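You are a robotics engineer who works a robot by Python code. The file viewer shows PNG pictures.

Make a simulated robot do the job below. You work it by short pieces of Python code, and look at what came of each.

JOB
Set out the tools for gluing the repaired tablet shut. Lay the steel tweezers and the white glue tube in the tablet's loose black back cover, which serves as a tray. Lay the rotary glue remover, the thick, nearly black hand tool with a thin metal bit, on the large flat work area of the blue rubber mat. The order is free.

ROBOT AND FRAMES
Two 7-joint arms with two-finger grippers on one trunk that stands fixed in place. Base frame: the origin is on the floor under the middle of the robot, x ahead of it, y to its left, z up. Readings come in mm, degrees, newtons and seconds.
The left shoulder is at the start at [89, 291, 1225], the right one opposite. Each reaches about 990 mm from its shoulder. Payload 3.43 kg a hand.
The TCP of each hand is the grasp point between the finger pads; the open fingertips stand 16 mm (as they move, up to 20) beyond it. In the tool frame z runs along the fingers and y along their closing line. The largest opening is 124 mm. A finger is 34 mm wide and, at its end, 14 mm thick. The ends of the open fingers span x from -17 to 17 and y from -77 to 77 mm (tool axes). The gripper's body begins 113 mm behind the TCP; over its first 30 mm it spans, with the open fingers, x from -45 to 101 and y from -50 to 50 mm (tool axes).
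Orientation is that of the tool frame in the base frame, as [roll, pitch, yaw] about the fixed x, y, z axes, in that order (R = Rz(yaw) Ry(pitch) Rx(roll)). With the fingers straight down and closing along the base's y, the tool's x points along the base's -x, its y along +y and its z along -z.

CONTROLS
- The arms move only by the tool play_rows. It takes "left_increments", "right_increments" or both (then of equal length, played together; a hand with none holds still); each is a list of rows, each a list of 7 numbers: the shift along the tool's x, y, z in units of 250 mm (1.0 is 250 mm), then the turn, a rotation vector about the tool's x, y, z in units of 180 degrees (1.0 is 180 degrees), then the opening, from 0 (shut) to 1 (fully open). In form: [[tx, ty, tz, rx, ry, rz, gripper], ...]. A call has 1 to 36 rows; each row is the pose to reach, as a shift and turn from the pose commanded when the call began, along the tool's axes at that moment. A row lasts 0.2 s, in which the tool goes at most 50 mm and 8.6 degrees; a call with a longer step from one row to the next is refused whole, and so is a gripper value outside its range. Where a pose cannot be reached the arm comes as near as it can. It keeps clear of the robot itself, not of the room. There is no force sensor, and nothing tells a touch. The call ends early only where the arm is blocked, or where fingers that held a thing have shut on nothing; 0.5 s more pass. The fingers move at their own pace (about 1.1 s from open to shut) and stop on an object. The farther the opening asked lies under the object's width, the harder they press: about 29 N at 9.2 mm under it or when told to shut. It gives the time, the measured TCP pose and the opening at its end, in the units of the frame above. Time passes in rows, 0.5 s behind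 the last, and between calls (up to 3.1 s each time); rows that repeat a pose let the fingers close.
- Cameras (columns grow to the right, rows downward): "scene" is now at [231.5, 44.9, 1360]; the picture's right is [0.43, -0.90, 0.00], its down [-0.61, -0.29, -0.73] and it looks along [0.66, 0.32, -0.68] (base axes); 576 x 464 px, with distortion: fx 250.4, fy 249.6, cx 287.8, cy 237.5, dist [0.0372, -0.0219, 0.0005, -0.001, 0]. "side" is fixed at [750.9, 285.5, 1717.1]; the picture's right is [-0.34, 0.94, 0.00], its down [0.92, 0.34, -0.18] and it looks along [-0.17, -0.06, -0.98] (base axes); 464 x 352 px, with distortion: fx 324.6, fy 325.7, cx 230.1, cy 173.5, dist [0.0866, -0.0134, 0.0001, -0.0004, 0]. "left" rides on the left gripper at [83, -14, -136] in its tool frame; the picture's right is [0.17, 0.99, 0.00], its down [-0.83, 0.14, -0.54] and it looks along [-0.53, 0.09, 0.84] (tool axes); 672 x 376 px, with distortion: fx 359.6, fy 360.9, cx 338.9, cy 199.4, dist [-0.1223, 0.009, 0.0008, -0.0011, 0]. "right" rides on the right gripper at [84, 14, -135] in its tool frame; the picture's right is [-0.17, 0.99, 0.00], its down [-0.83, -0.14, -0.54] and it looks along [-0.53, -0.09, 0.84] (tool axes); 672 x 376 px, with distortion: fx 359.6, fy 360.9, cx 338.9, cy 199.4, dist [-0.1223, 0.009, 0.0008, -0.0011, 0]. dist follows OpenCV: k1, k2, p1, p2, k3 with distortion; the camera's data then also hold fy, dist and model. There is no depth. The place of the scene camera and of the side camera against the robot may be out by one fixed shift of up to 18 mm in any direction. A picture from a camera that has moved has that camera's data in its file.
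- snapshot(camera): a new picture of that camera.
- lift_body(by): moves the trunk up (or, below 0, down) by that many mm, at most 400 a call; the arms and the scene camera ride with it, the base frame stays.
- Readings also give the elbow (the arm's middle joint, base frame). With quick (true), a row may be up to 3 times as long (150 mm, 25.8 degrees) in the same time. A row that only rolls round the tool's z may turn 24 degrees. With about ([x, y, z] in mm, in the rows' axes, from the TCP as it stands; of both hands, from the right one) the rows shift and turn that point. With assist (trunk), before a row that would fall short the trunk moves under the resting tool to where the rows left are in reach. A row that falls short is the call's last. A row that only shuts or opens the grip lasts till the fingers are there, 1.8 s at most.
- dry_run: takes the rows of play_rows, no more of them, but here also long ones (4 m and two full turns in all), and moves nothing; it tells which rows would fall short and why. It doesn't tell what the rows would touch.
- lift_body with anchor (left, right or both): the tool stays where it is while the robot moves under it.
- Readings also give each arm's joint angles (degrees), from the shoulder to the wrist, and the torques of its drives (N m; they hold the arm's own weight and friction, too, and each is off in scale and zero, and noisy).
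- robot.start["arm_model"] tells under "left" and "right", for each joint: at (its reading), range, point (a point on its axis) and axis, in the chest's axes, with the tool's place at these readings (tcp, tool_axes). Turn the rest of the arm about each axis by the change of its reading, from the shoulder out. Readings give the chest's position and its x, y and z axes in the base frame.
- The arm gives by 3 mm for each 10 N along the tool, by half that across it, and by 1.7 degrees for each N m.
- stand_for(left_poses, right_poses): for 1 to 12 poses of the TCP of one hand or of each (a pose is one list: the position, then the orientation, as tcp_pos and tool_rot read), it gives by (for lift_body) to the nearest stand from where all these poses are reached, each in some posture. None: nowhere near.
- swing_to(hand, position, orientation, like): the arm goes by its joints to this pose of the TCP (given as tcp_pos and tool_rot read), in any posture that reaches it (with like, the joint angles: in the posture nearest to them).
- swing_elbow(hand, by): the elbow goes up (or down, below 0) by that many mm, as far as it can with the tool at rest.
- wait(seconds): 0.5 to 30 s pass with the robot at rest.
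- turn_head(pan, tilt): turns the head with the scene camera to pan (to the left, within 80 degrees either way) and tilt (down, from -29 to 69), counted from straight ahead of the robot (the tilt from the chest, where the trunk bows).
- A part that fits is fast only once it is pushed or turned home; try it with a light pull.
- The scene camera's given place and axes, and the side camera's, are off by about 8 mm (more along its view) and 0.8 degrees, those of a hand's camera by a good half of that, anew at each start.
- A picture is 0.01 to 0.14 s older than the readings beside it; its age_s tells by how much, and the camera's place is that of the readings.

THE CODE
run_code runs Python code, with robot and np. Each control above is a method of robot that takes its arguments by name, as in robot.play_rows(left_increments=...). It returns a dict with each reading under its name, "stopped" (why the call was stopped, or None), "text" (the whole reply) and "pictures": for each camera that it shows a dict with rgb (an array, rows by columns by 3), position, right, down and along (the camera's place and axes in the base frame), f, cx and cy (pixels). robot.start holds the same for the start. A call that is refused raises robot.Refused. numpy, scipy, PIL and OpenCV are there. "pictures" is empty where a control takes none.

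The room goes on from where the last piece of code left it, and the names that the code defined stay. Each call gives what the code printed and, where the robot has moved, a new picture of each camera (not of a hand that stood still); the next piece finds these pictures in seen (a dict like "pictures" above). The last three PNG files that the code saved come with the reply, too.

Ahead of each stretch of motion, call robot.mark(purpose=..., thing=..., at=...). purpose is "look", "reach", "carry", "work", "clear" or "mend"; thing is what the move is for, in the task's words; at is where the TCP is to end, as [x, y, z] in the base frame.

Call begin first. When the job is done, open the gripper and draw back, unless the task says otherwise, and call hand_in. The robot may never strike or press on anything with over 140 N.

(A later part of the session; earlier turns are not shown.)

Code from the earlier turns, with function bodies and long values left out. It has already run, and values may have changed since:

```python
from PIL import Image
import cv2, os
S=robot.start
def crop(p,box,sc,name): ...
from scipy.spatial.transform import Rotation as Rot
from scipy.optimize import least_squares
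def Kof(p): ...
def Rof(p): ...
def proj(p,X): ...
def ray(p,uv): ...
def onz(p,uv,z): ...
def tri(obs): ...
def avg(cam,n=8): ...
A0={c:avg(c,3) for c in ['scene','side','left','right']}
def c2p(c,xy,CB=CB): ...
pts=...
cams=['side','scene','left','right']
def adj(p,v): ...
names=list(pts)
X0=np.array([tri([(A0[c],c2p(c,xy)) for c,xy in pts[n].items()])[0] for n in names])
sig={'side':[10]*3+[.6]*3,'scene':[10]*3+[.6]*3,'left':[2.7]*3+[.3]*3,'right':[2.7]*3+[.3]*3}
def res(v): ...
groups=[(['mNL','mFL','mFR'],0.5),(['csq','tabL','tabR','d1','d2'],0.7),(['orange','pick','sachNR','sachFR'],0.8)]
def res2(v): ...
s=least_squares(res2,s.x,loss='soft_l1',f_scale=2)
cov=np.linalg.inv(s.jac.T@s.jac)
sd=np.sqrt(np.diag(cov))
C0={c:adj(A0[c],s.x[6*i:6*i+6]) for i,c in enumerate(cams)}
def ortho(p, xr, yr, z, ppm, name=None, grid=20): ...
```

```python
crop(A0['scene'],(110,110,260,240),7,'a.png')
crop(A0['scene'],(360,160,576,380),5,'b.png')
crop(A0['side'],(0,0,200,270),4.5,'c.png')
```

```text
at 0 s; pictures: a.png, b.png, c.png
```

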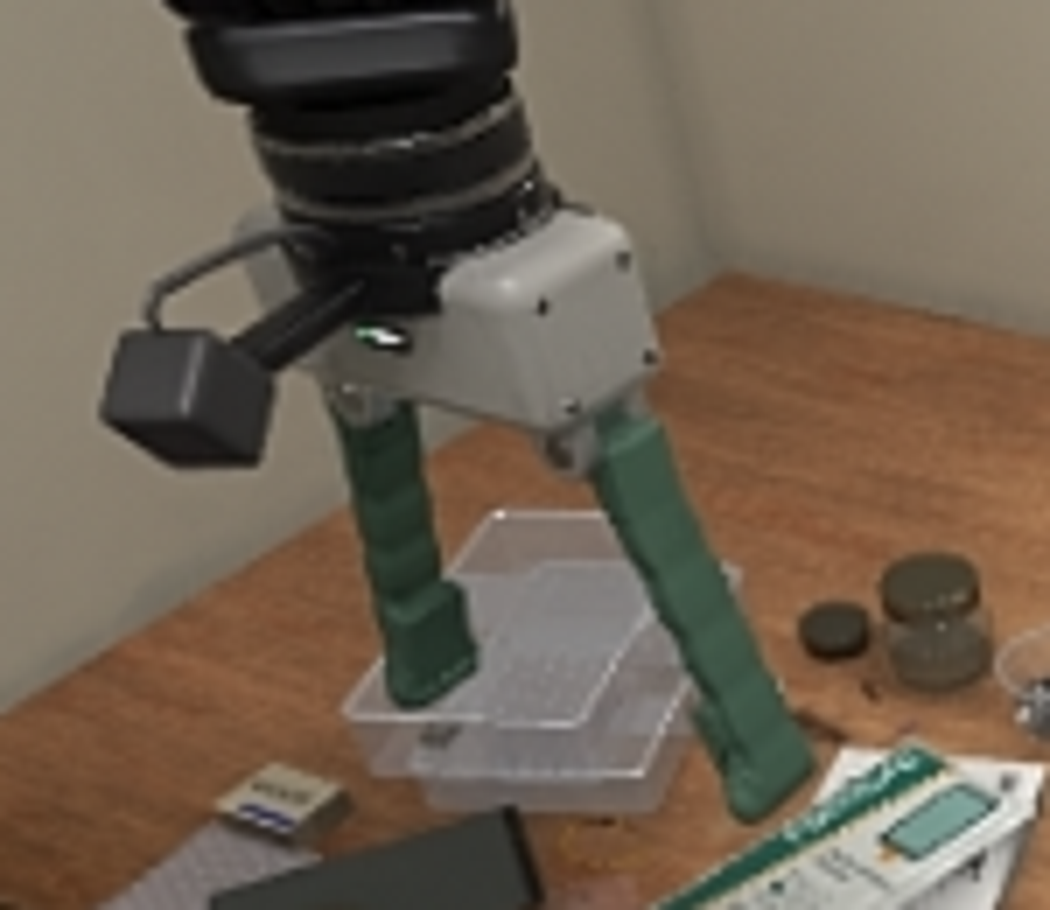

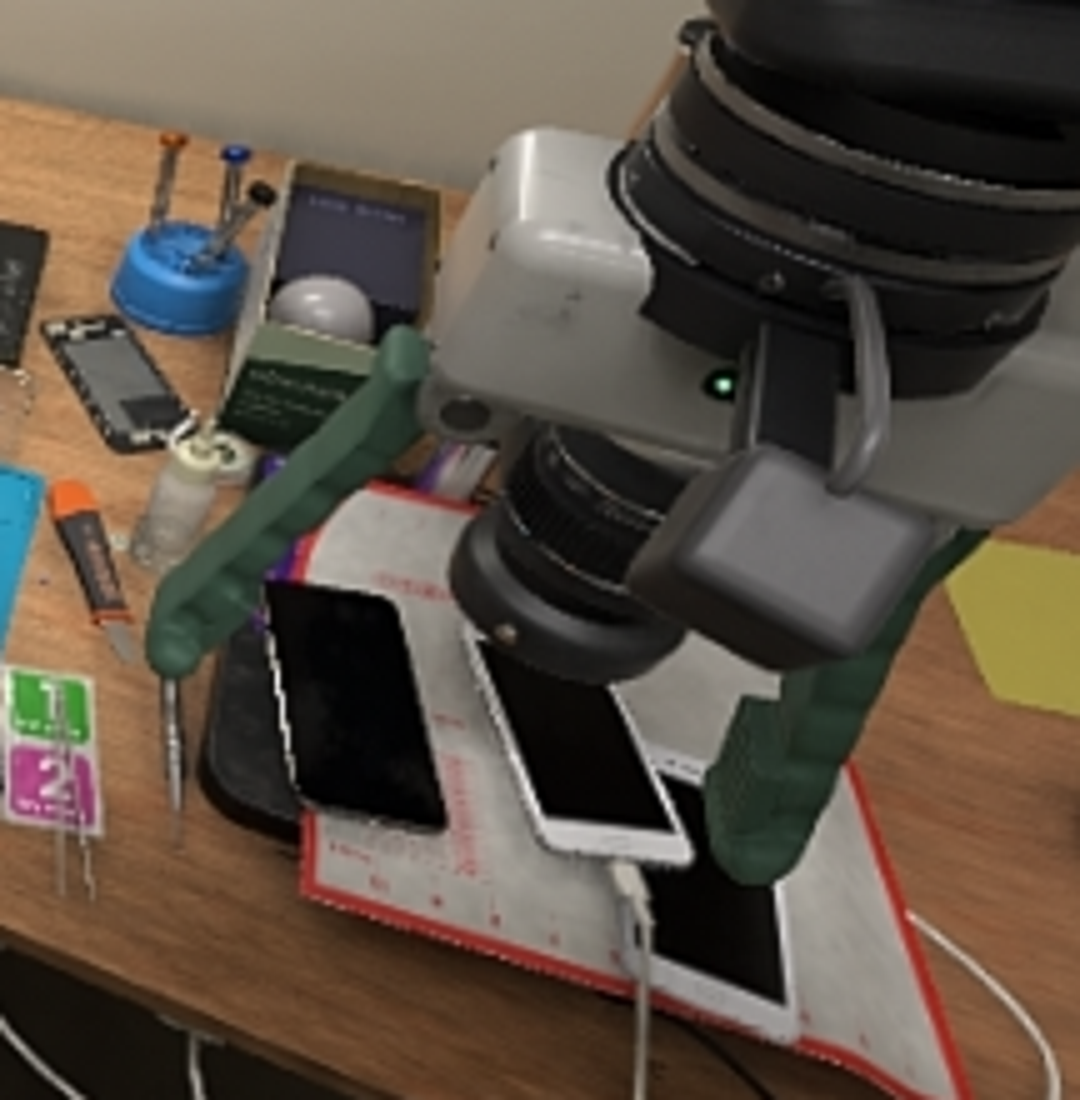

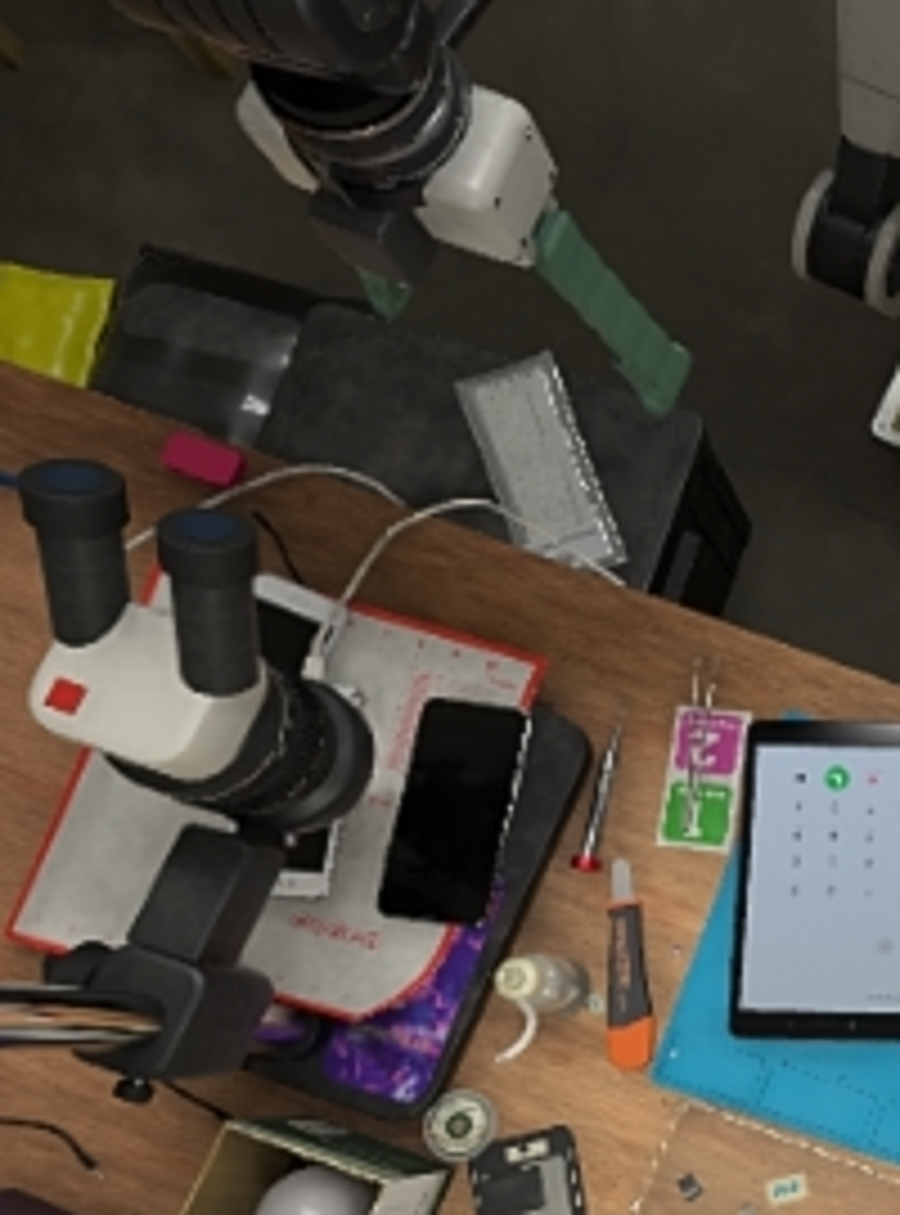

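```python
print('objective',tri([(C0['side'],(289/4.5,838/4.5)),(C0['scene'],(360+505/5,160+633/5))]))
for z in (1050,1100,1150,1200): print(z,onz(C0['side'],(46,117),z).round(),onz(C0['side'],(16,106),z).round(),onz(C0['side'],(35,155),z).round())
for z in (850,880,910): print(z,onz(C0['side'],(69,167),z).round(),onz(C0['right'],(286,300),z).round(),onz(C0['scene'],(360+570/5,160+590/5),z).round())
def Rm(rpy): return Rot.from_euler('xyz',rpy,degrees=True).as_matrix()
def Rd(theta,tilt=0):
    # fingers down, finger width along heading theta; tilt>0 leans the fingers forward along the heading
    return Rot.from_euler('z',theta,degrees=True).as_matrix()@Rot.from_euler('y',-tilt,degrees=True).as_matrix()@np.diag([-1.,1,-1])
def rpy(R): return list(Rot.from_matrix(R).as_euler('xyz',degrees=True))
CMD={h:dict(p=np.array(S[h+'_tcp_pos'],float),R=Rm(S[h+'_tool_rot']),g=124.) for h in('left','right')}
def row(h,p,R,g):
    c=CMD[h]
    return [float(x) for x in np.r_[c['R'].T@(np.array(p)-c['p'])/250,Rot.from_matrix(c['R'].T@R).as_rotvec()/np.pi,np.clip(g/124,0,1)]]
def dry(h,poses):
    r=robot.dry_run(**{h+'_increments':[row(h,p,R,60) for p,R in poses]}); print(r['text']); return r
r=dry('left',[((655,452,850),Rd(-22)),((655,452,766),Rd(-22)),((655,452,830),Rd(-22)),((740,340,830),Rd(10)),((740,340,770),Rd(10)),((740,340,850),Rd(10)),((895,372,850),Rd(61)),((895,372,770),Rd(61)),((895,372,850),Rd(61)),((740,228,850),Rd(20)),((740,228,775),Rd(20))])
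print(r.keys())
r=dry('right',[((650,10,850),Rd(16)),((650,10,763),Rd(16)),((650,10,850),Rd(16)),((705,275,850),Rd(20)),((705,275,768),Rd(20))])
```

```text
objective (array([ 790.59212704, -181.80253482,  801.14759489]), [array([1.7, 0.4]), array([ 1.9, -0.1])])
1050 [ 661. -152. 1050.] [ 661. -218. 1050.] [ 743. -137. 1050.]
1100 [ 669. -118. 1100.] [ 668. -180. 1100.] [ 744. -105. 1100.]
1150 [ 676.  -85. 1150.] [ 675. -141. 1150.] [ 745.  -72. 1150.]
1200 [ 683.  -51. 1200.] [ 683. -102. 1200.] [ 746.  -40. 1200.]
850 [ 738. -171.  850.] [ 783. -178.  850.] [ 782. -186.  850.]
880 [ 739. -155.  880.] [ 751. -166.  880.] [ 750. -171.  880.]
910 [ 740. -139.  910.] [ 718. -154.  910.] [ 717. -157.  910.]
left hand would fall short: row 4, 5, 6, 7, 8, 9, 10, 11 (row 4: joint 1, 2, 5 at its end (1 is at the shoulder); short by 78.0 mm and 18.0 degrees; another posture of the arm reaches the last pose; with assist the robot looks for a place from which the rows are in reach)
dict_keys(['stopped', 'text', 'left hand would fall short', 'pictures'])
right hand would fall short: row 1, 2, 3, 4, 5 (row 1: the arm would meet the robot's body; short by 190.0 mm and 12.0 degrees; no clear posture reaches the last pose from here; with assist the robot looks for a place from which the rows are in reach)
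at 0 s; pictures: scene, side
```

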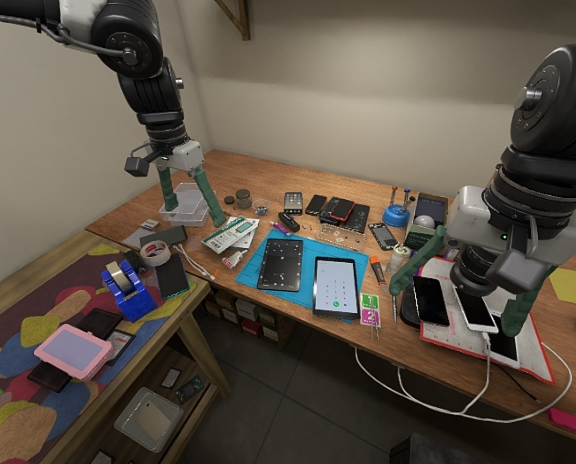

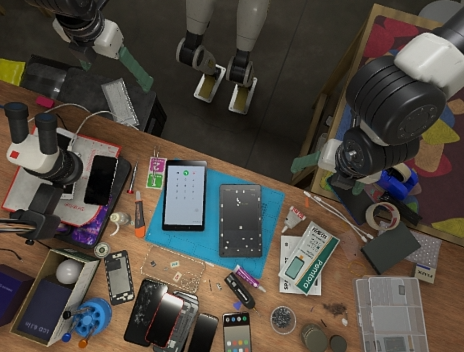

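```python
AM=S['arm_model']
CH=dict(p=np.array(S['chest position'],float),R=np.array(S['chest axes'],float).T)
def rod(a,t):
    K=np.array([[0,-a[2],a[1]],[a[2],0,-a[0]],[-a[1],a[0],0]]); return np.eye(3)+np.sin(t)*K+(1-np.cos(t))*K@K
def fk(h,q,ch=None):
    ch=ch or CH; m=AM[h]; R=np.eye(3); t=np.zeros(3); P=[];AX=[]
    for i in range(7):
        a=np.array(m['axis'][i]); a=a/np.linalg.norm(a); p=np.array(m['point'][i])
        P.append(ch['p']+ch['R']@(R@p+t)); AX.append(ch['R']@R@a)
        Ri=rod(a,np.radians(q[i]-m['at'][i])); t=t+R@(p-Ri@p); R=R@Ri
    return ch['p']+ch['R']@(R@np.array(m['tcp'])+t), ch['R']@R@np.array(m['tool_axes']).T, np.array(P), np.array(AX)
for h in('left','right'):
    p,R,P,_=fk(h,AM[h]['at']); print(p.round(1),np.round(rpy(R),1),P.round())
def ik(h,p,R,q0,ch=None,w=0.02,qref=None):
    lo,hi=np.array(AM[h]['range']).T; mid=(lo+hi)/2
    def f(q):
        pp,RR,_,_=fk(h,q,ch)
        reg=((q-mid)/((hi-lo)/2))**3*w*50 if qref is None else (q-qref)*w
        return np.r_[pp-p,Rot.from_matrix(RR@R.T).as_rotvec()*300,reg]
    s_=least_squares(f,np.clip(q0,lo+.1,hi-.1),bounds=(lo,hi),max_nfev=80)
    return s_.x,np.linalg.norm(s_.fun[:6])
rng=np.random.default_rng(0)
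def sols(h,p,R,n=14,ch=None):
    lo,hi=np.array(AM[h]['range']).T; out=[]
    for i in range(n):
        q,e=ik(h,np.array(p,float),R,rng.uniform(lo,hi),ch)
        if e<1 and not any(np.abs(q-o).max()<25 for o in out): out.append(q)
    return out
for h,p,th in [('left',(655,452,766),-22),('left',(740,340,770),10),('left',(895,372,770),61),('left',(740,228,775),20),('left',(650,10,763),16),('right',(650,10,763),16),('right',(705,275,768),20)]:
    print(h,p,th)
    for q in sols(h,p,Rd(th)): print('   ',q.round(),fk(h,q)[2][3].round())
```

```text
[ 557.1  448.6 1012.9] [-180.    0.  180.] [[  88.  217. 1226.]
 [  88.  292. 1226.]
 [ 143.  371. 1289.]
 [ 300.  544. 1427.]
 [ 529.  423. 1329.]
 [ 557.  449. 1258.]
 [ 557.  449. 1203.]]
[ 508.5  -55.7 1051.5] [180.   0. 180.] [[  88. -216. 1226.]
 [  88. -290. 1226.]
 [ 175. -304. 1300.]
 [ 391. -308. 1465.]
 [ 464.  -61. 1363.]
 [ 508.  -56. 1296.]
 [ 508.  -56. 1241.]]
left (655, 452, 766) -22
    [ 116.   -9.  107.   62.   72.    3. -166.] [ 470.  263. 1176.]
    [-53. 144.  46.  68. -53.  18. 105.] [ 415.  497. 1235.]
    [ 118.   39. -112.   64.  -67.    8.   94.] [ 403.  513. 1193.]
    [  65.    9.   13.   75.    1. -109.  -38.] [322. 358. 925.]
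    [130.  -1. 141.  71.  42.  23. 172.] [ 473.  306. 1258.]
left (740, 340, 770) 10
    [ 116.   -4.  120.   30.   68.   23. -112.] [ 470.  290. 1171.]
    [  81.    2.   -6.   49.   37. -100.  -25.] [398. 305. 996.]
    [ 116.   13. -120.   31.  -68.   23.  124.] [ 466.  350. 1171.]
    [ 96.  12. -10.  22. -73. -75.  76.] [ 440.  367. 1086.]
left (895, 372, 770) 61
left (740, 228, 775) 20
    [ 99.   4. -19.  19. -75. -71.  98.] [ 453.  305. 1101.]
    [  79.   -4.  -10.   53.   24. -101.    6.] [391. 258. 989.]
    [ 116.    3. -119.   29.  -70.   22.  141.] [ 470.  281. 1171.]
    [ 83.  -3.   6.  45. -47. -99.  65.] [ 408.  276. 1009.]
left (650, 10, 763) 16
    [109. -10. -94.  37. -79.  -6. 153.] [ 453.  195. 1142.]
    [  70.  -17.  -26.   62.   19. -104.   28.] [338. 168. 958.]
    [  76.  -19.   -3.   51.  -59. -103.   91.] [363. 162. 988.]
right (650, 10, 763) 16
    [  71.  -18.  -25.   59.   13. -102.    2.] [ 339. -156.  965.]
    [ 114.  -14. -112.   38.  -72.   11.  129.] [ 449. -168. 1166.]
    [ 81. -19.  -6.  41. -68. -98.  70.] [ 384. -161. 1015.]
right (705, 275, 768) 20
at 0 s; pictures: none, as the robot has not moved
```

```python
def PZ(p,th,t=0): return [float(x) for x in list(p)+rpy(Rd(th,t))]
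r=robot.stand_for(left_poses=[PZ((655,452,766),-22),PZ((740,340,770),10),PZ((895,372,770),61),PZ((895,372,850),61),PZ((740,228,775),20)]); print(r['text'])
r=robot.stand_for(right_poses=[PZ((650,10,763),16),PZ((705,275,768),20)]); print(r['text'])
r=robot.stand_for(left_poses=[PZ((650,10,763),16),PZ((705,275,768),20)]); print(r['text'])
```

```text
by: None
by: None
by: -100.0
at 0 s; pictures: scene, side
```

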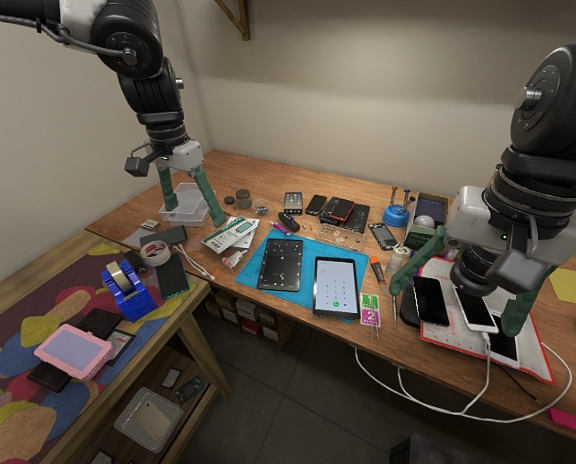

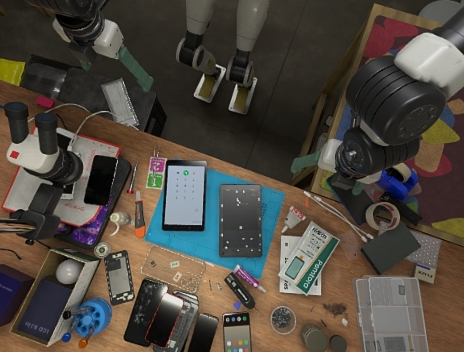

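```python
for x in (760,780,800,820,840,860,880):
    r=robot.stand_for(left_poses=[PZ((x,372,770),20)]); print(x,r['text'])
for t in (10,15,20,25,30,35,40):
    r=robot.stand_for(left_poses=[PZ((895,372,770),5,t)]); print('tilt',t,r['text'])
for q4 in (2,10,20,30,40,50):
    d=[np.linalg.norm(np.subtract(*fk('left',[90,0,0,q4,q5,0,0])[2][[5,1]])) for q5 in (-80,-60,0,60,80)]; print(q4,np.round(d))
```

```text
760 by: -300.0
780 by: -300.0
800 by: -300.0
820 by: -300.0
840 by: -300.0
860 by: None
880 by: None
tilt 10 by: None
tilt 15 by: -300.0
tilt 20 by: -300.0
tilt 25 by: -300.0
tilt 30 by: -300.0
tilt 35 by: -300.0
tilt 40 by: -300.0
2 [679. 704. 741. 704. 679.]
10 [681. 706. 743. 706. 681.]
20 [679. 704. 740. 704. 679.]
30 [672. 696. 731. 696. 673.]
40 [661. 684. 717. 684. 661.]
50 [644. 666. 698. 666. 644.]
at 0 s; pictures: scene, side
```

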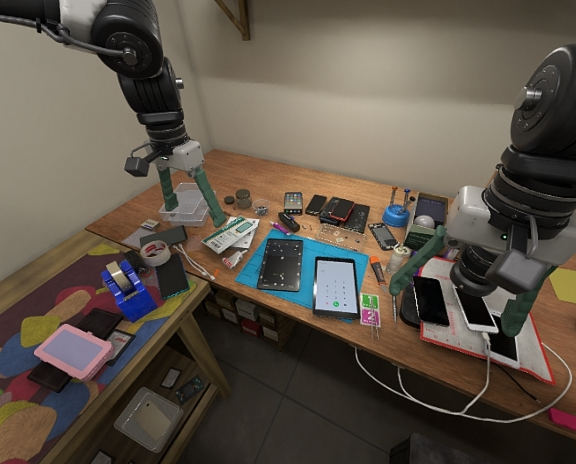

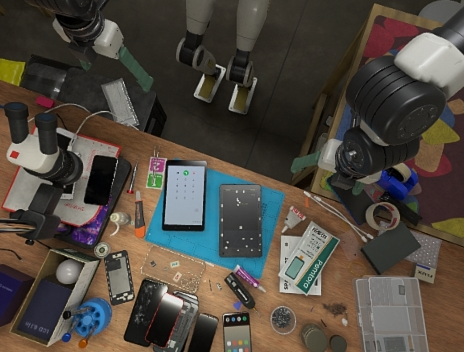

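```python
def sf(p,R): return robot.stand_for(left_poses=[[float(x) for x in list(p)+rpy(R)]])['by']
print([(x,sf((x,372,770),Rd(20))) for x in range(680,860,10)])
for z in (1400,1226,1126,1026,926,850):
    print(z,[(x,sf((x,291,z),Rd(0,90))) for x in range(1000,1180,15)])
```

```text
[(680, -100.0), (690, -200.0), (700, -200.0), (710, -200.0), (720, -200.0), (730, -200.0), (740, -300.0), (750, -300.0), (760, -300.0), (770, -300.0), (780, -300.0), (790, -300.0), (800, -300.0), (810, -300.0), (820, -300.0), (830, -200.0), (840, -300.0), (850, -300.0)]
code10:5: UserWarning: Gimbal lock detected. Setting third angle to zero since it is not possible to uniquely determine all angles.
  print(z,[(x,sf((x,291,z),Rd(0,90))) for x in range(1000,1180,15)])
1400 [(1000, 0.0), (1015, 0.0), (1030, None), (1045, None), (1060, None), (1075, None), (1090, None), (1105, None), (1120, None), (1135, None), (1150, None), (1165, None)]
1226 [(1000, -100.0), (1015, -100.0), (1030, -100.0), (1045, -100.0), (1060, None), (1075, None), (1090, None), (1105, None), (1120, None), (1135, None), (1150, None), (1165, None)]
1126 [(1000, -200.0), (1015, -200.0), (1030, -200.0), (1045, -200.0), (1060, -200.0), (1075, -300.0), (1090, None), (1105, None), (1120, None), (1135, None), (1150, None), (1165, None)]
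1026 [(1000, -300.0), (1015, -300.0), (1030, -300.0), (1045, -300.0), (1060, -300.0), (1075, -300.0), (1090, -300.0), (1105, -300.0), (1120, None), (1135, None), (1150, None), (1165, None)]
926 [(1000, -300.0), (1015, -300.0), (1030, -300.0), (1045, -300.0), (1060, -300.0), (1075, -300.0), (1090, -300.0), (1105, -300.0), (1120, None), (1135, None), (1150, None), (1165, None)]
850 [(1000, -300.0), (1015, -300.0), (1030, -300.0), (1045, -300.0), (1060, -300.0), (1075, -300.0), (1090, -300.0), (1105, -300.0), (1120, None), (1135, None), (1150, None), (1165, None)]
at 0 s; pictures: scene, side
```

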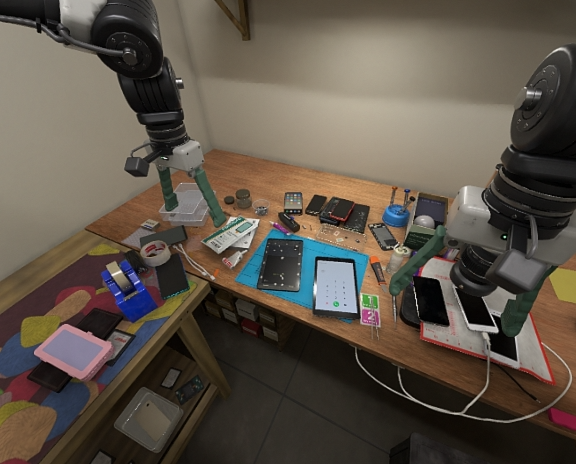

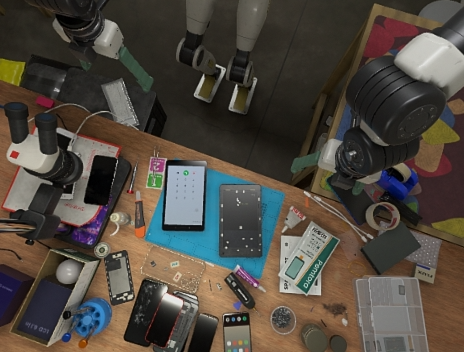

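```python
q0=np.array(AM['left']['at'])
for tgt in [(640,458,1010),(655,452,1010),(640,458,950),(640,458,880)]:
    for q in sols('left',tgt,Rd(-22),20):
        tr=np.array([fk('left',q0+(q-q0)*s_)[0] for s_ in np.linspace(0,1,11)])
        a=tr[0];b=tr[-1]; t_=np.clip((tr-a)@(b-a)/((b-a)@(b-a)),0,1)
        print(tgt,q.round(),fk('left',q)[2][3].round(),'dev',np.linalg.norm(tr-a-t_[:,None]*(b-a),axis=1).max().round(),'mid',tr[5].round(),'minz',tr[:,2].min().round())
```

```text
(640, 458, 1010) [157.  -5. 135.  83.  52.  39. 170.] [ 417.  283. 1427.] dev 953.0 mid [-121.  759. 1607.] minz 880.0
(640, 458, 1010) [-21. 144.  36.  80. -66.  33. 105.] [ 360.  504. 1399.] dev 3.0 mid [ 600.  456. 1013.] minz 1010.0
(655, 452, 1010) [156.  -4. 137.  80.  51.  41. 172.] [ 419.  290. 1425.] dev 958.0 mid [-128.  766. 1603.] minz 869.0
(655, 452, 1010) [ 152.   37. -131.   74.  -76.   28.   99.] [ 376.  506. 1368.] dev 252.0 mid [455. 580. 865.] minz 840.0
(655, 452, 1010) [ 142.  -10.  109.   72.   82.   24. -172.] [ 452.  255. 1351.] dev 918.0 mid [   7.  858. 1623.] minz 905.0
(655, 452, 1010) [-23. 146.  37.  76. -66.  35. 104.] [ 372.  492. 1394.] dev 5.0 mid [ 609.  455. 1014.] minz 1010.0
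(640, 458, 950) [-28. 141.  39.  81. -63.  27. 107.] [ 372.  515. 1362.] dev 6.0 mid [603. 454. 986.] minz 950.0
(640, 458, 950) [151.  -5. 135.  84.  51.  33. 169.] [ 437.  282. 1392.] dev 950.0 mid [ -98.  770. 1621.] minz 843.0
(640, 458, 880) [ 135.   44. -120.   76.  -72.   14.  100.] [ 381.  537. 1279.] dev 276.0 mid [437. 626. 849.] minz 787.0
(640, 458, 880) [-37. 140.  42.  80. -60.  22. 107.] [ 385.  520. 1317.] dev 11.0 mid [607. 452. 954.] minz 880.0
(640, 458, 880) [ 123.  -12.   97.   72.   84.    4. -172.] [ 471.  240. 1232.] dev 864.0 mid [ 142.  897. 1625.] minz 830.0
(640, 458, 880) [143.  -4. 136.  82.  48.  27. 169.] [ 455.  286. 1346.] dev 948.0 mid [ -73.  788. 1635.] minz 794.0
at 0 s; pictures: none, as the robot has not moved
```

```python
crop(A0['scene'],(70,200,230,340),6,'a.png')
crop(A0['left'],(420,0,672,260),4,'b.png')
crop(A0['side'],(300,130,464,300),6,'c.png')
print(tri([(C0['scene'],(113,266)),(C0['side'],(392,173))]))
print(tri([(C0['scene'],(154,247)),(C0['side'],(384,215)),(C0['left'],(545,115))]))
print('edge',onz(C0['right'],(402,87),744),onz(C0['right'],(329,97),744))
```

```text
(array([446.0260724 , 657.50351872, 842.94806567]), [array([6. , 0.1]), array([ 4.9, -2.4])])
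(array([561.1944963 , 674.24678296, 799.22006327]), [array([0.5, 0.7]), array([ 0. , -0.6]), array([1.7, 2.8])])
edge [553.56598983  10.80250537 744.        ] [551.85567707 -79.80274587 744.        ]
at 0 s; pictures: a.png, b.png, c.png
```

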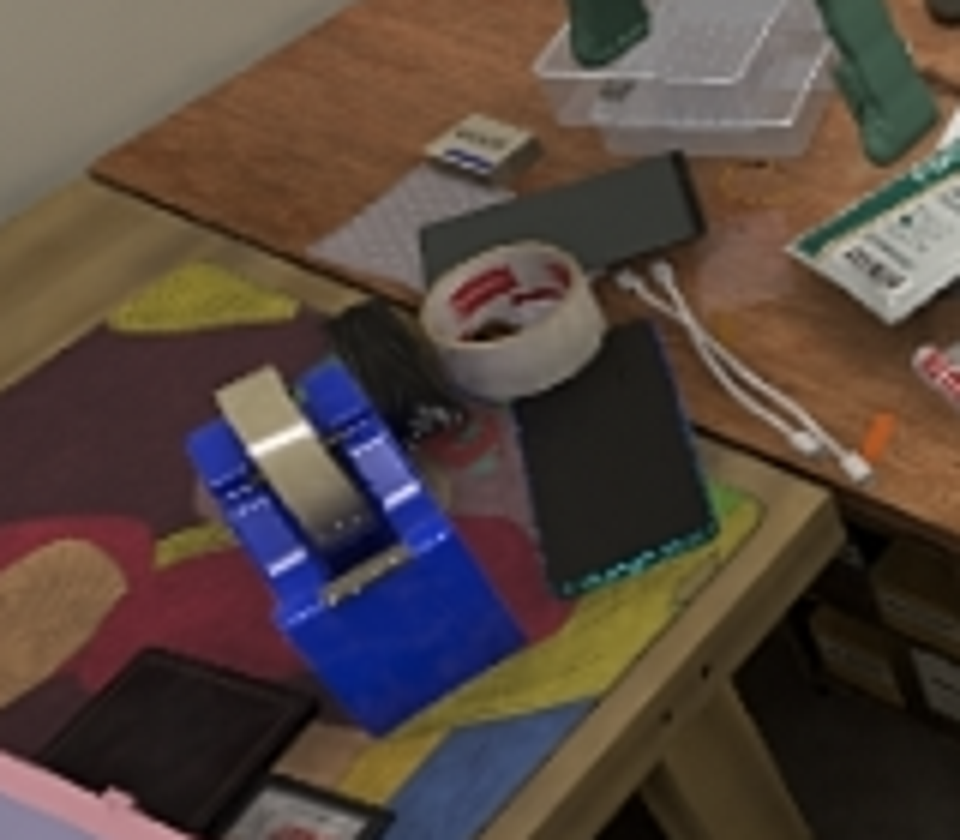

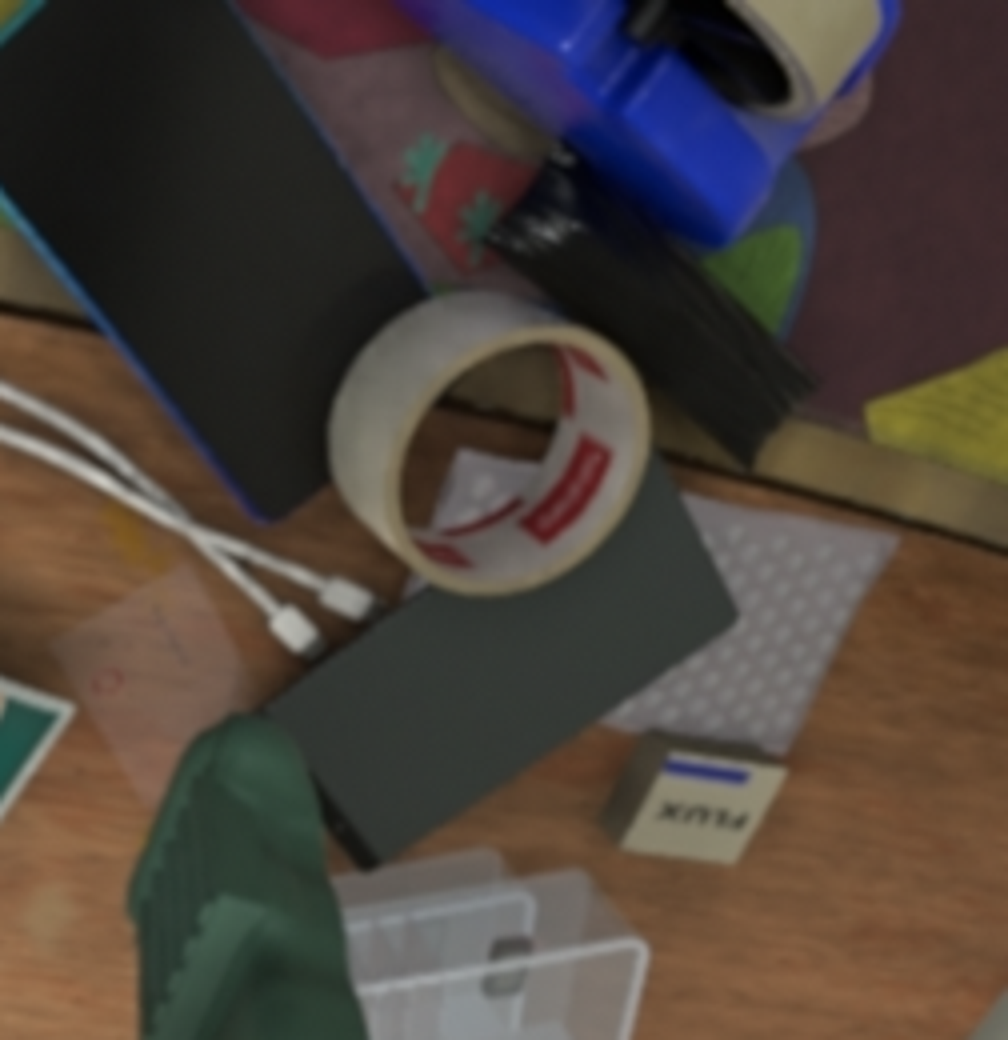

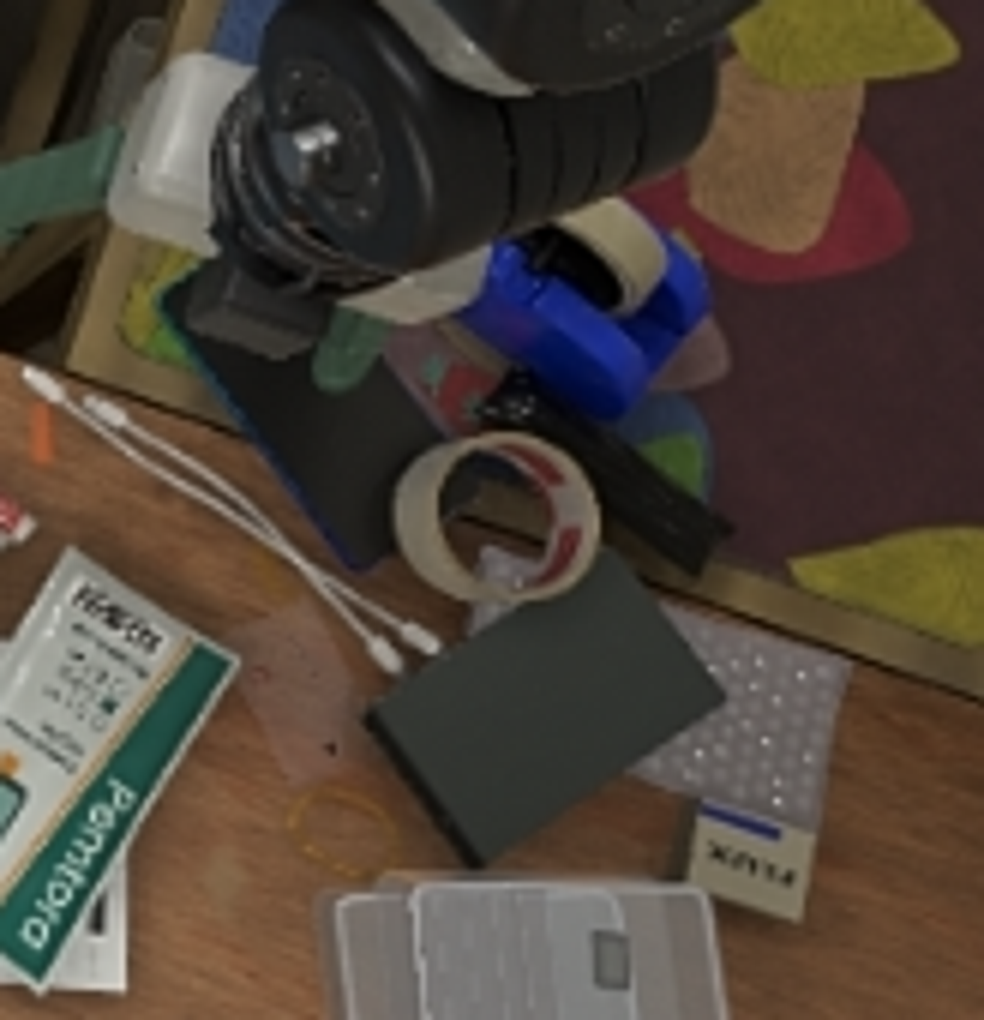

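```python
def chest(sx,sz,bow):
    R=Rot.from_euler('y',bow,degrees=True).as_matrix()
    return dict(p=np.array([sx,0.6,sz])-R@np.array([20,0,0]),R=R)
def maxx(q,ch,y=372,z=770,R=Rd(-10)):
    q=np.array(q,float); best=None
    for x in range(620,960,10):
        q1,e=ik('left',np.array([x,y,z]),R,q,ch,w=0.002)
        if e<.5: best=(x,q1.round()); q=q1
        elif best: break
    return best
for sx,sz,b in [(88,1226,32),(101,1126,42),(125,1026,52),(160,926,45),(160,926,62),(160,926,77)]:
    ch=chest(sx,sz,b); print(sx,sz,b,'flipped',maxx([-30,140,40,80,-60,20,110],ch),'plain',maxx([150,30,-120,70,-70,20,100],ch))
r=dry('left',[((800,372,770),Rd(20))])
r=dry('left',[((860,372,770),Rd(20))])
r=dry('left',[((880,372,770),Rd(20))])
r=dry('left',[((895,372,770),Rd(61))])
```

```text
88 1226 32 flipped (660, array([-59., 147.,  64.,  69., -65.,   8., 118.])) plain (760, array([ 117.,    9., -145.,   25.,  -53.,   46.,  115.]))
101 1126 42 flipped (690, array([-40., 147.,  66.,  69., -74.,  13., 117.])) plain (780, array([ 137.,   10., -142.,   30.,  -64.,   46.,  108.]))
125 1026 52 flipped (710, array([-19., 147.,  64.,  72., -80.,  20., 117.])) plain (800, array([ 157.,   11., -145.,   34.,  -70.,   50.,  106.]))
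160 926 45 flipped (710, array([ -9., 147.,  53.,  81., -80.,  31., 121.])) plain (810, array([ 162.,   12., -147.,   44.,  -75.,   54.,  105.]))
160 926 62 flipped (710, array([  8., 147.,  53.,  81., -80.,  31., 121.])) plain None
160 926 77 flipped (710, array([ 23., 147.,  53.,  81., -80.,  31., 121.])) plain (890, array([ 164.,    6.,    0.,   20.,   -1., -107.,  -16.]))
left hand would fall short: row 1 (row 1: joint 2, 5 at its end (1 is at the shoulder); short by 148.0 mm and 9.0 degrees; the last pose is in reach with the trunk moved by -150.0 mm; with assist the robot looks for a place from which the rows are in reach)
left hand would fall short: row 1 (row 1: joint 2, 5 at its end (1 is at the shoulder); short by 209.0 mm and 11.0 degrees; the last pose is in reach with the trunk moved by -200.0 mm; with assist the robot looks for a place from which the rows are in reach)
left hand would fall short: row 1 (row 1: joint 2, 5 at its end (1 is at the shoulder); short by 229.0 mm and 11.0 degrees; the last pose is in reach with the trunk moved by -250.0 mm; with assist the robot looks for a place from which the rows are in reach)
left hand would fall short: row 1 (row 1: joint 2, 5 at its end (1 is at the shoulder); short by 246.0 mm and 36.0 degrees; the last pose is in reach with the trunk moved by -300.0 mm; with assist the robot looks for a place from which the rows are in reach)
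at 0 s; pictures: scene, side
```

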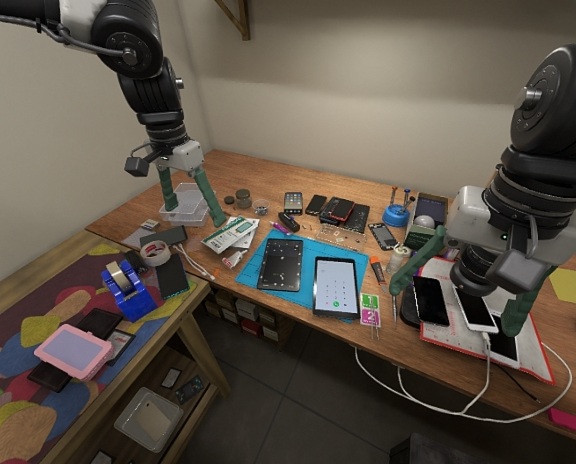

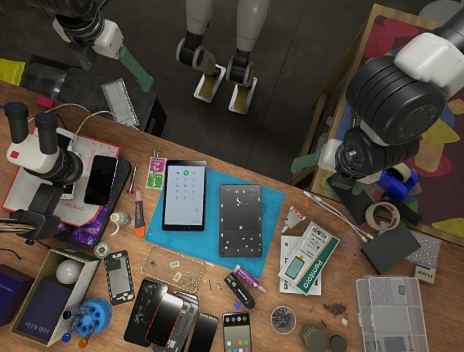

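```python
for tgt,th,tl in [((620,465,950),-22,30),((620,465,950),-22,45),((600,470,1000),-22,45),((600,480,930),-15,35),((600,500,950),-10,35),((630,462,900),-22,25)]:
    for qs in ([65,20,10,80,0,-90,-30],[75,45,-30,90,-50,-50,30],[100,50,-70,90,-65,-10,70]):
        q,e=ik('left',np.array(tgt,float),Rd(th,tl),np.array(qs,float),w=.01,qref=np.array(qs,float))
        tr=np.array([fk('left',q0+(q-q0)*s_)[0] for s_ in np.linspace(0,1,11)])
        a=tr[0];b=tr[-1]; t_=np.clip((tr-a)@(b-a)/((b-a)@(b-a)),0,1)
        print(tgt,tl,q.round(),round(e,1),fk('left',q)[2][3].round(),'dev',np.linalg.norm(tr-a-t_[:,None]*(b-a),axis=1).max().round(),'mid',tr[5].round(),'minz',tr[:,2].min().round())
for p,th in [((380,-250,1050),0),((350,-300,1050),0),((350,-300,1050),-20),((400,-200,1050),0),((330,-380,1000),-20)]:
    r=dry('right',[(p,Rd(th))])
print('crate bag',tri([(C0['side'],(139,124)),(C0['right'],(222,40))]))
```

```text
(620, 465, 950) 30 [  67.   -5.   39.  111.    0. -115.  -57.] 31.3 [330. 276. 925.] dev 399.0 mid [ 628.  777. 1210.] minz 933.0
(620, 465, 950) 30 [ 79.  64. -29. 104. -84. -15.  93.] 0.0 [ 239.  632. 1124.] dev 208.0 mid [ 498.  648. 1005.] minz 939.0
(620, 465, 950) 30 [102.  73. -64. 106. -69.  -8.  97.] 0.0 [ 226.  651. 1191.] dev 224.0 mid [483. 660. 999.] minz 935.0
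(620, 465, 950) 45 [  75.  -15.   58.  115.    0. -115.  -73.] 7.0 [361. 221. 962.] dev 461.0 mid [ 587.  800. 1295.] minz 947.0
(620, 465, 950) 45 [ 48.  64.  -1. 111. -68. -17.  83.] 0.0 [ 167.  637. 1072.] dev 143.0 mid [ 540.  592. 1002.] minz 949.0
(620, 465, 950) 45 [ 95.  84. -69. 114. -41.  -9.  92.] 0.0 [ 158.  671. 1203.] dev 200.0 mid [ 510.  643. 1009.] minz 945.0
(600, 470, 1000) 45 [  75.  -15.   54.  120.    0. -115.  -70.] 40.1 [361. 218. 962.] dev 439.0 mid [ 596.  772. 1293.] minz 982.0
(600, 470, 1000) 45 [ 50.  67.   5. 116. -75. -13.  89.] 0.0 [ 165.  646. 1093.] dev 128.0 mid [ 533.  577. 1025.] minz 995.0
(600, 470, 1000) 45 [101.  87. -67. 118. -47.  -6.  96.] 0.0 [ 137.  675. 1220.] dev 195.0 mid [ 500.  636. 1035.] minz 991.0
(600, 480, 930) 35 [  66.   -8.   46.  116.    0. -115.  -58.] 7.3 [322. 258. 920.] dev 407.0 mid [ 617.  769. 1235.] minz 926.0
(600, 480, 930) 35 [ 62.  70. -19. 112. -72. -19.  97.] 0.0 [ 184.  650. 1118.] dev 172.0 mid [515. 622. 999.] minz 930.0
(600, 480, 930) 35 [ 97.  80. -67. 113. -56. -14. 102.] 0.0 [ 180.  666. 1197.] dev 215.0 mid [487. 657. 999.] minz 924.0
(600, 500, 950) 35 [  67.   -6.   44.  116.    0. -115.  -53.] 9.7 [326. 276. 922.] dev 404.0 mid [ 621.  764. 1243.] minz 945.0
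(600, 500, 950) 35 [ 64.  72. -19. 112. -75. -19. 103.] 0.0 [ 183.  654. 1132.] dev 165.0 mid [ 514.  628. 1011.] minz 948.0
(600, 500, 950) 35 [ 99.  81. -66. 114. -60. -14. 107.] 0.0 [ 175.  667. 1204.] dev 208.0 mid [ 485.  663. 1011.] minz 942.0
(630, 462, 900) 25 [  65.   -3.   35.  105.   -0. -115.  -54.] 9.6 [320. 293. 917.] dev 402.0 mid [ 631.  794. 1184.] minz 895.0
(630, 462, 900) 25 [ 81.  60. -35.  97. -84. -19.  90.] 0.0 [ 262.  616. 1109.] dev 233.0 mid [493. 670. 980.] minz 890.0
(630, 462, 900) 25 [100.  67. -66.  99. -70. -10.  95.] 0.0 [ 256.  635. 1173.] dev 241.0 mid [479. 673. 972.] minz 887.0
every row is in reach
right hand would fall short: row 1 (row 1: joint 1, 4, 7 at its end (1 is at the shoulder); short by 42.0 mm and 0.0 degrees; the last pose is in reach with the trunk moved by -200.0 mm; with assist the robot looks for a place from which the rows are in reach)
right hand would fall short: row 1 (row 1: joint 4 at its end (1 is at the shoulder); short by 44.0 mm and 3.0 degrees; the last pose is in reach with the trunk moved by -100.0 mm; with assist the robot looks for a place from which the rows are in reach)
every row is in reach
right hand would fall short: row 1 (row 1: joint 1, 4 at its end (1 is at the shoulder); short by 106.0 mm and 6.0 degrees; the last pose is in reach with the trunk moved by 200.0 mm; with assist the robot looks for a place from which the rows are in reach)
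crate bag (array([ 478.58234351, -244.47241303,  454.19328952]), [array([-10.5,  -2.6]), array([19.5, -9.1])])
at 0 s; pictures: scene, side
```

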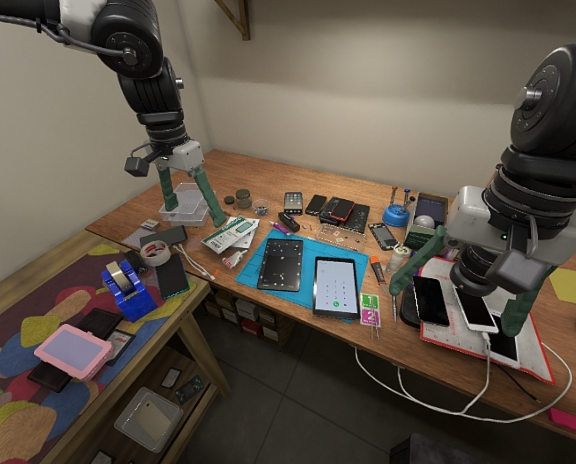

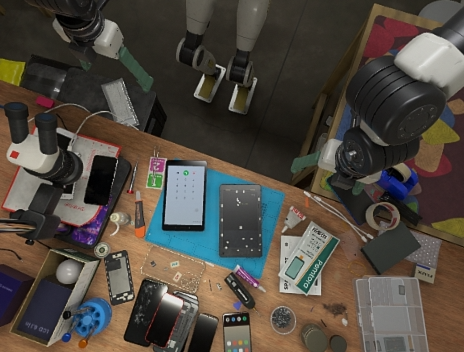

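```python
for tgt,th,tl in [((600,485,960),-22,30),((600,485,960),-22,25),((590,490,960),-22,20),((590,500,960),-22,15),((610,480,960),-22,33)]:
    for qs in ([80,68,-35,110,-75,-15,95],[100,72,-60,110,-70,-10,95],[120,72,-85,110,-65,0,95]):
        q,e=ik('left',np.array(tgt,float),Rd(th,tl),np.array(qs,float),w=.01,qref=np.array(qs,float))
        tr=np.array([fk('left',q0+(q-q0)*s_)[0] for s_ in np.linspace(0,1,21)])
        a=tr[0];b=tr[-1]; t_=np.clip((tr-a)@(b-a)/((b-a)@(b-a)),0,1)
        print(tgt,tl,q.round(),round(e,1),fk('left',q)[2][3].round(),'dev',np.linalg.norm(tr-a-t_[:,None]*(b-a),axis=1).max().round(),'mid',tr[10].round(),'minz',tr[:,2].min().round())
```

```text
(600, 485, 960) 30 [ 81.  72. -34. 107. -79. -10.  94.] 0.0 [ 209.  652. 1156.] dev 197.0 mid [ 495.  643. 1017.] minz 953.0
(600, 485, 960) 30 [ 99.  77. -59. 108. -70.  -6.  96.] 0.0 [ 202.  660. 1196.] dev 217.0 mid [ 480.  657. 1013.] minz 949.0
(600, 485, 960) 30 [120.  78. -85. 109. -64.  -4.  98.] 0.0 [ 199.  662. 1225.] dev 237.0 mid [ 463.  668. 1003.] minz 940.0
(600, 485, 960) 25 [ 92.  70. -44. 103. -84.  -9.  95.] 0.0 [ 234.  645. 1168.] dev 218.0 mid [ 479.  659. 1011.] minz 946.0
(600, 485, 960) 25 [103.  72. -60. 104. -78.  -6.  97.] 0.0 [ 228.  650. 1195.] dev 227.0 mid [ 471.  663. 1007.] minz 942.0
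(600, 485, 960) 25 [122.  74. -85. 105. -70.  -2.  99.] 0.0 [ 223.  653. 1229.] dev 241.0 mid [457. 669. 995.] minz 932.0
(590, 490, 960) 20 [108.  70. -63. 102. -84.  -5.  98.] 0.0 [ 243.  644. 1201.] dev 230.0 mid [ 458.  668. 1001.] minz 937.0
(590, 490, 960) 20 [108.  70. -63. 102. -84.  -5.  98.] 0.0 [ 243.  644. 1201.] dev 230.0 mid [ 458.  668. 1001.] minz 937.0
(590, 490, 960) 20 [124.  72. -86. 103. -77.  -1.  99.] 0.0 [ 238.  648. 1234.] dev 241.0 mid [447. 669. 988.] minz 927.0
(590, 500, 960) 15 [122.  68. -81.  98. -84.  -1.  97.] 0.0 [ 260.  637. 1231.] dev 239.0 mid [443. 676. 984.] minz 921.0
(590, 500, 960) 15 [122.  68. -81.  98. -84.  -1.  97.] 0.0 [ 260.  637. 1231.] dev 239.0 mid [443. 676. 984.] minz 921.0
(590, 500, 960) 15 [126.  68. -87.  98. -82.   1.  98.] 0.0 [ 258.  638. 1240.] dev 241.0 mid [441. 674. 979.] minz 918.0
(610, 480, 960) 33 [ 79.  72. -34. 107. -74. -10.  93.] 0.0 [ 204.  653. 1154.] dev 194.0 mid [ 504.  639. 1016.] minz 954.0
(610, 480, 960) 33 [ 98.  77. -60. 108. -65.  -7.  95.] 0.0 [ 197.  661. 1195.] dev 215.0 mid [ 488.  654. 1014.] minz 950.0
(610, 480, 960) 33 [119.  79. -85. 109. -59.  -4.  97.] 0.0 [ 195.  663. 1223.] dev 237.0 mid [ 471.  667. 1004.] minz 941.0
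at 0 s; pictures: none, as the robot has not moved
```

```python
LOG=[]
def upd(r,show=True):
    global CH,LAST
    LAST=r
    if 'chest position' in r: CH=dict(p=np.array(r['chest position'],float),R=np.array(r['chest axes'],float).T)
    LOG.append(r)
    if show: print(r['text'])
    return r
robot.mark(purpose='reach',thing='white glue tube',at=[657,451,768])
tgt=np.array([615,480,965.]); R=Rd(-22,35)
q,e=ik('left',tgt,R,np.array([72,71,-25,108,-75,-12,93.]),w=.01,qref=np.array([72,71,-25,108,-75,-12,93.])); print(q,e)
try:
    r=upd(robot.swing_to(hand='left',position=list(map(float,tgt)),orientation=list(map(float,rpy(R))),like=list(map(float,q))))
    CMD['left'].update(p=tgt,R=R)
except robot.Refused as ex: print('refused',ex)
```

```text
[ 72.89249776  70.58128301 -25.13262408 107.05765008 -75.38885847
 -11.5549266   90.97170383] 0.0001122143828656891
t: 5.0
left_tcp_pos: [615.4, 479.5, 965.8]
left_tool_rot: [179.8, 34.8, 157.9]
left_gripper_width: 123.9
left_joint angles: [75.0, 72.0, -28.8, 107.5, -73.6, -10.9, 91.6]
left_joint torques: [15.17, 14.74, 11.88, 2.86, 1.48, -0.16, 0.42]
left_elbow: [202.6, 651.9, 1147.5]
right_tcp_pos: [509.2, -56.8, 1049.7]
right_tool_rot: [-179.9, 0.0, 180.0]
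right_gripper_width: 123.8
right_joint angles: [162.2, 6.9, -117.1, 104.8, -58.8, 33.4, -172.4]
right_joint torques: [22.37, 4.99, 7.29, -4.06, -0.07, 0.2, -0.01]
right_elbow: [391.4, -308.0, 1465.6]
trunk travel left (down, up): [-380.0, 211.0]
chest position: [70.7, 0.2, 1236.4]
chest axes: [[0.8493, 0.0, -0.5279], [0.0, 1.0, 0.0], [0.5279, 0.0, 0.8493]]
head pan, tilt: [25.6, 42.9]
at 5 s; pictures: scene, left, side
```

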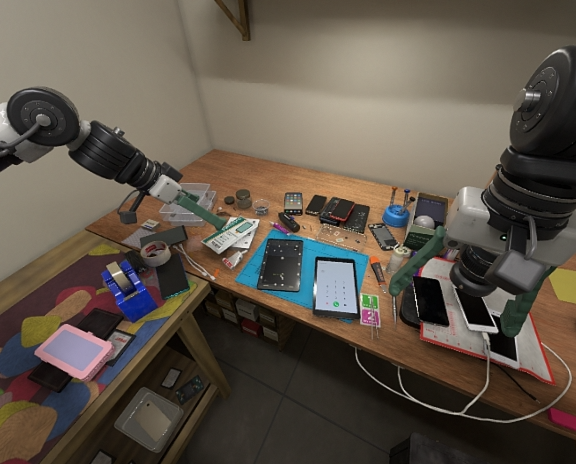

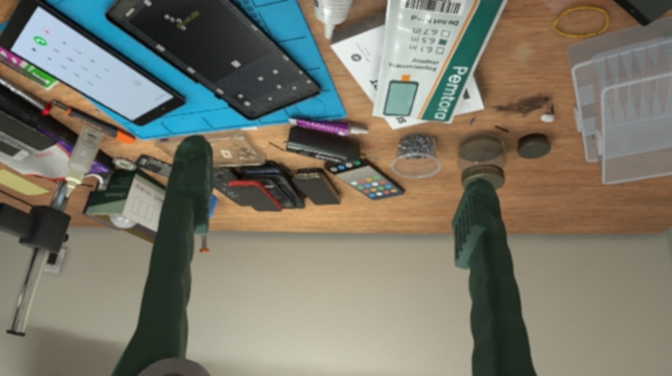

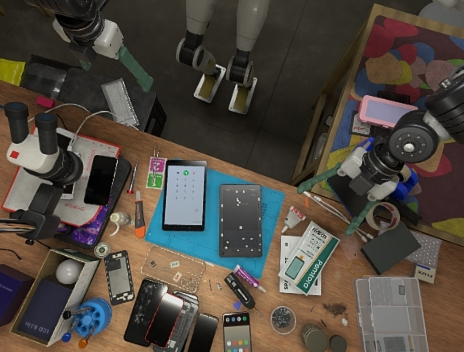

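```python
VIEWS={'L0':dict(cam='left',p=A0['left'],tcp=np.array(S['left_tcp_pos']),R=Rm(S['left_tool_rot']))}
def keep(name,cam='left',n=3):
    p=avg(cam,n); VIEWS[name]=dict(cam=cam,p=p,tcp=np.array(LAST['left_tcp_pos']),R=Rm(LAST['left_tool_rot']),g=LAST['left_gripper_width']); return p
p=keep('L1')
for v in VIEWS.values(): print(v['R'].T@(v['p']['position']-v['tcp']),(Rof(v['p'])@v['R']).round(4))
print(dry('left',[((645,458,850),Rd(-22)),((655,452,766),Rd(-22)),((655,452,820),Rd(-22)),((730,335,820),Rd(10)),((730,335,770),Rd(10)),((730,335,820),Rd(10)),((650,120,820),Rd(16))])['stopped'])
crop(p,(100,0,380,200),4.5,'a.png')
crop(p,(260,60,560,220),4.5,'b.png')
```

```text
left 6.371242899754524
[  83.06599913  -13.93410652 -134.12106645] [[ 0.1641  0.9864 -0.0016]
 [-0.8316  0.1375 -0.538 ]
 [-0.5305  0.0896  0.8429]]
[  87.79096238  -13.89944212 -134.13397196] [[ 1.655e-01  9.862e-01 -1.000e-04]
 [-8.297e-01  1.392e-01 -5.406e-01]
 [-5.331e-01  8.950e-02  8.413e-01]]
every row is in reach
None
at 5 s; pictures: scene, side, a.png, b.png
```

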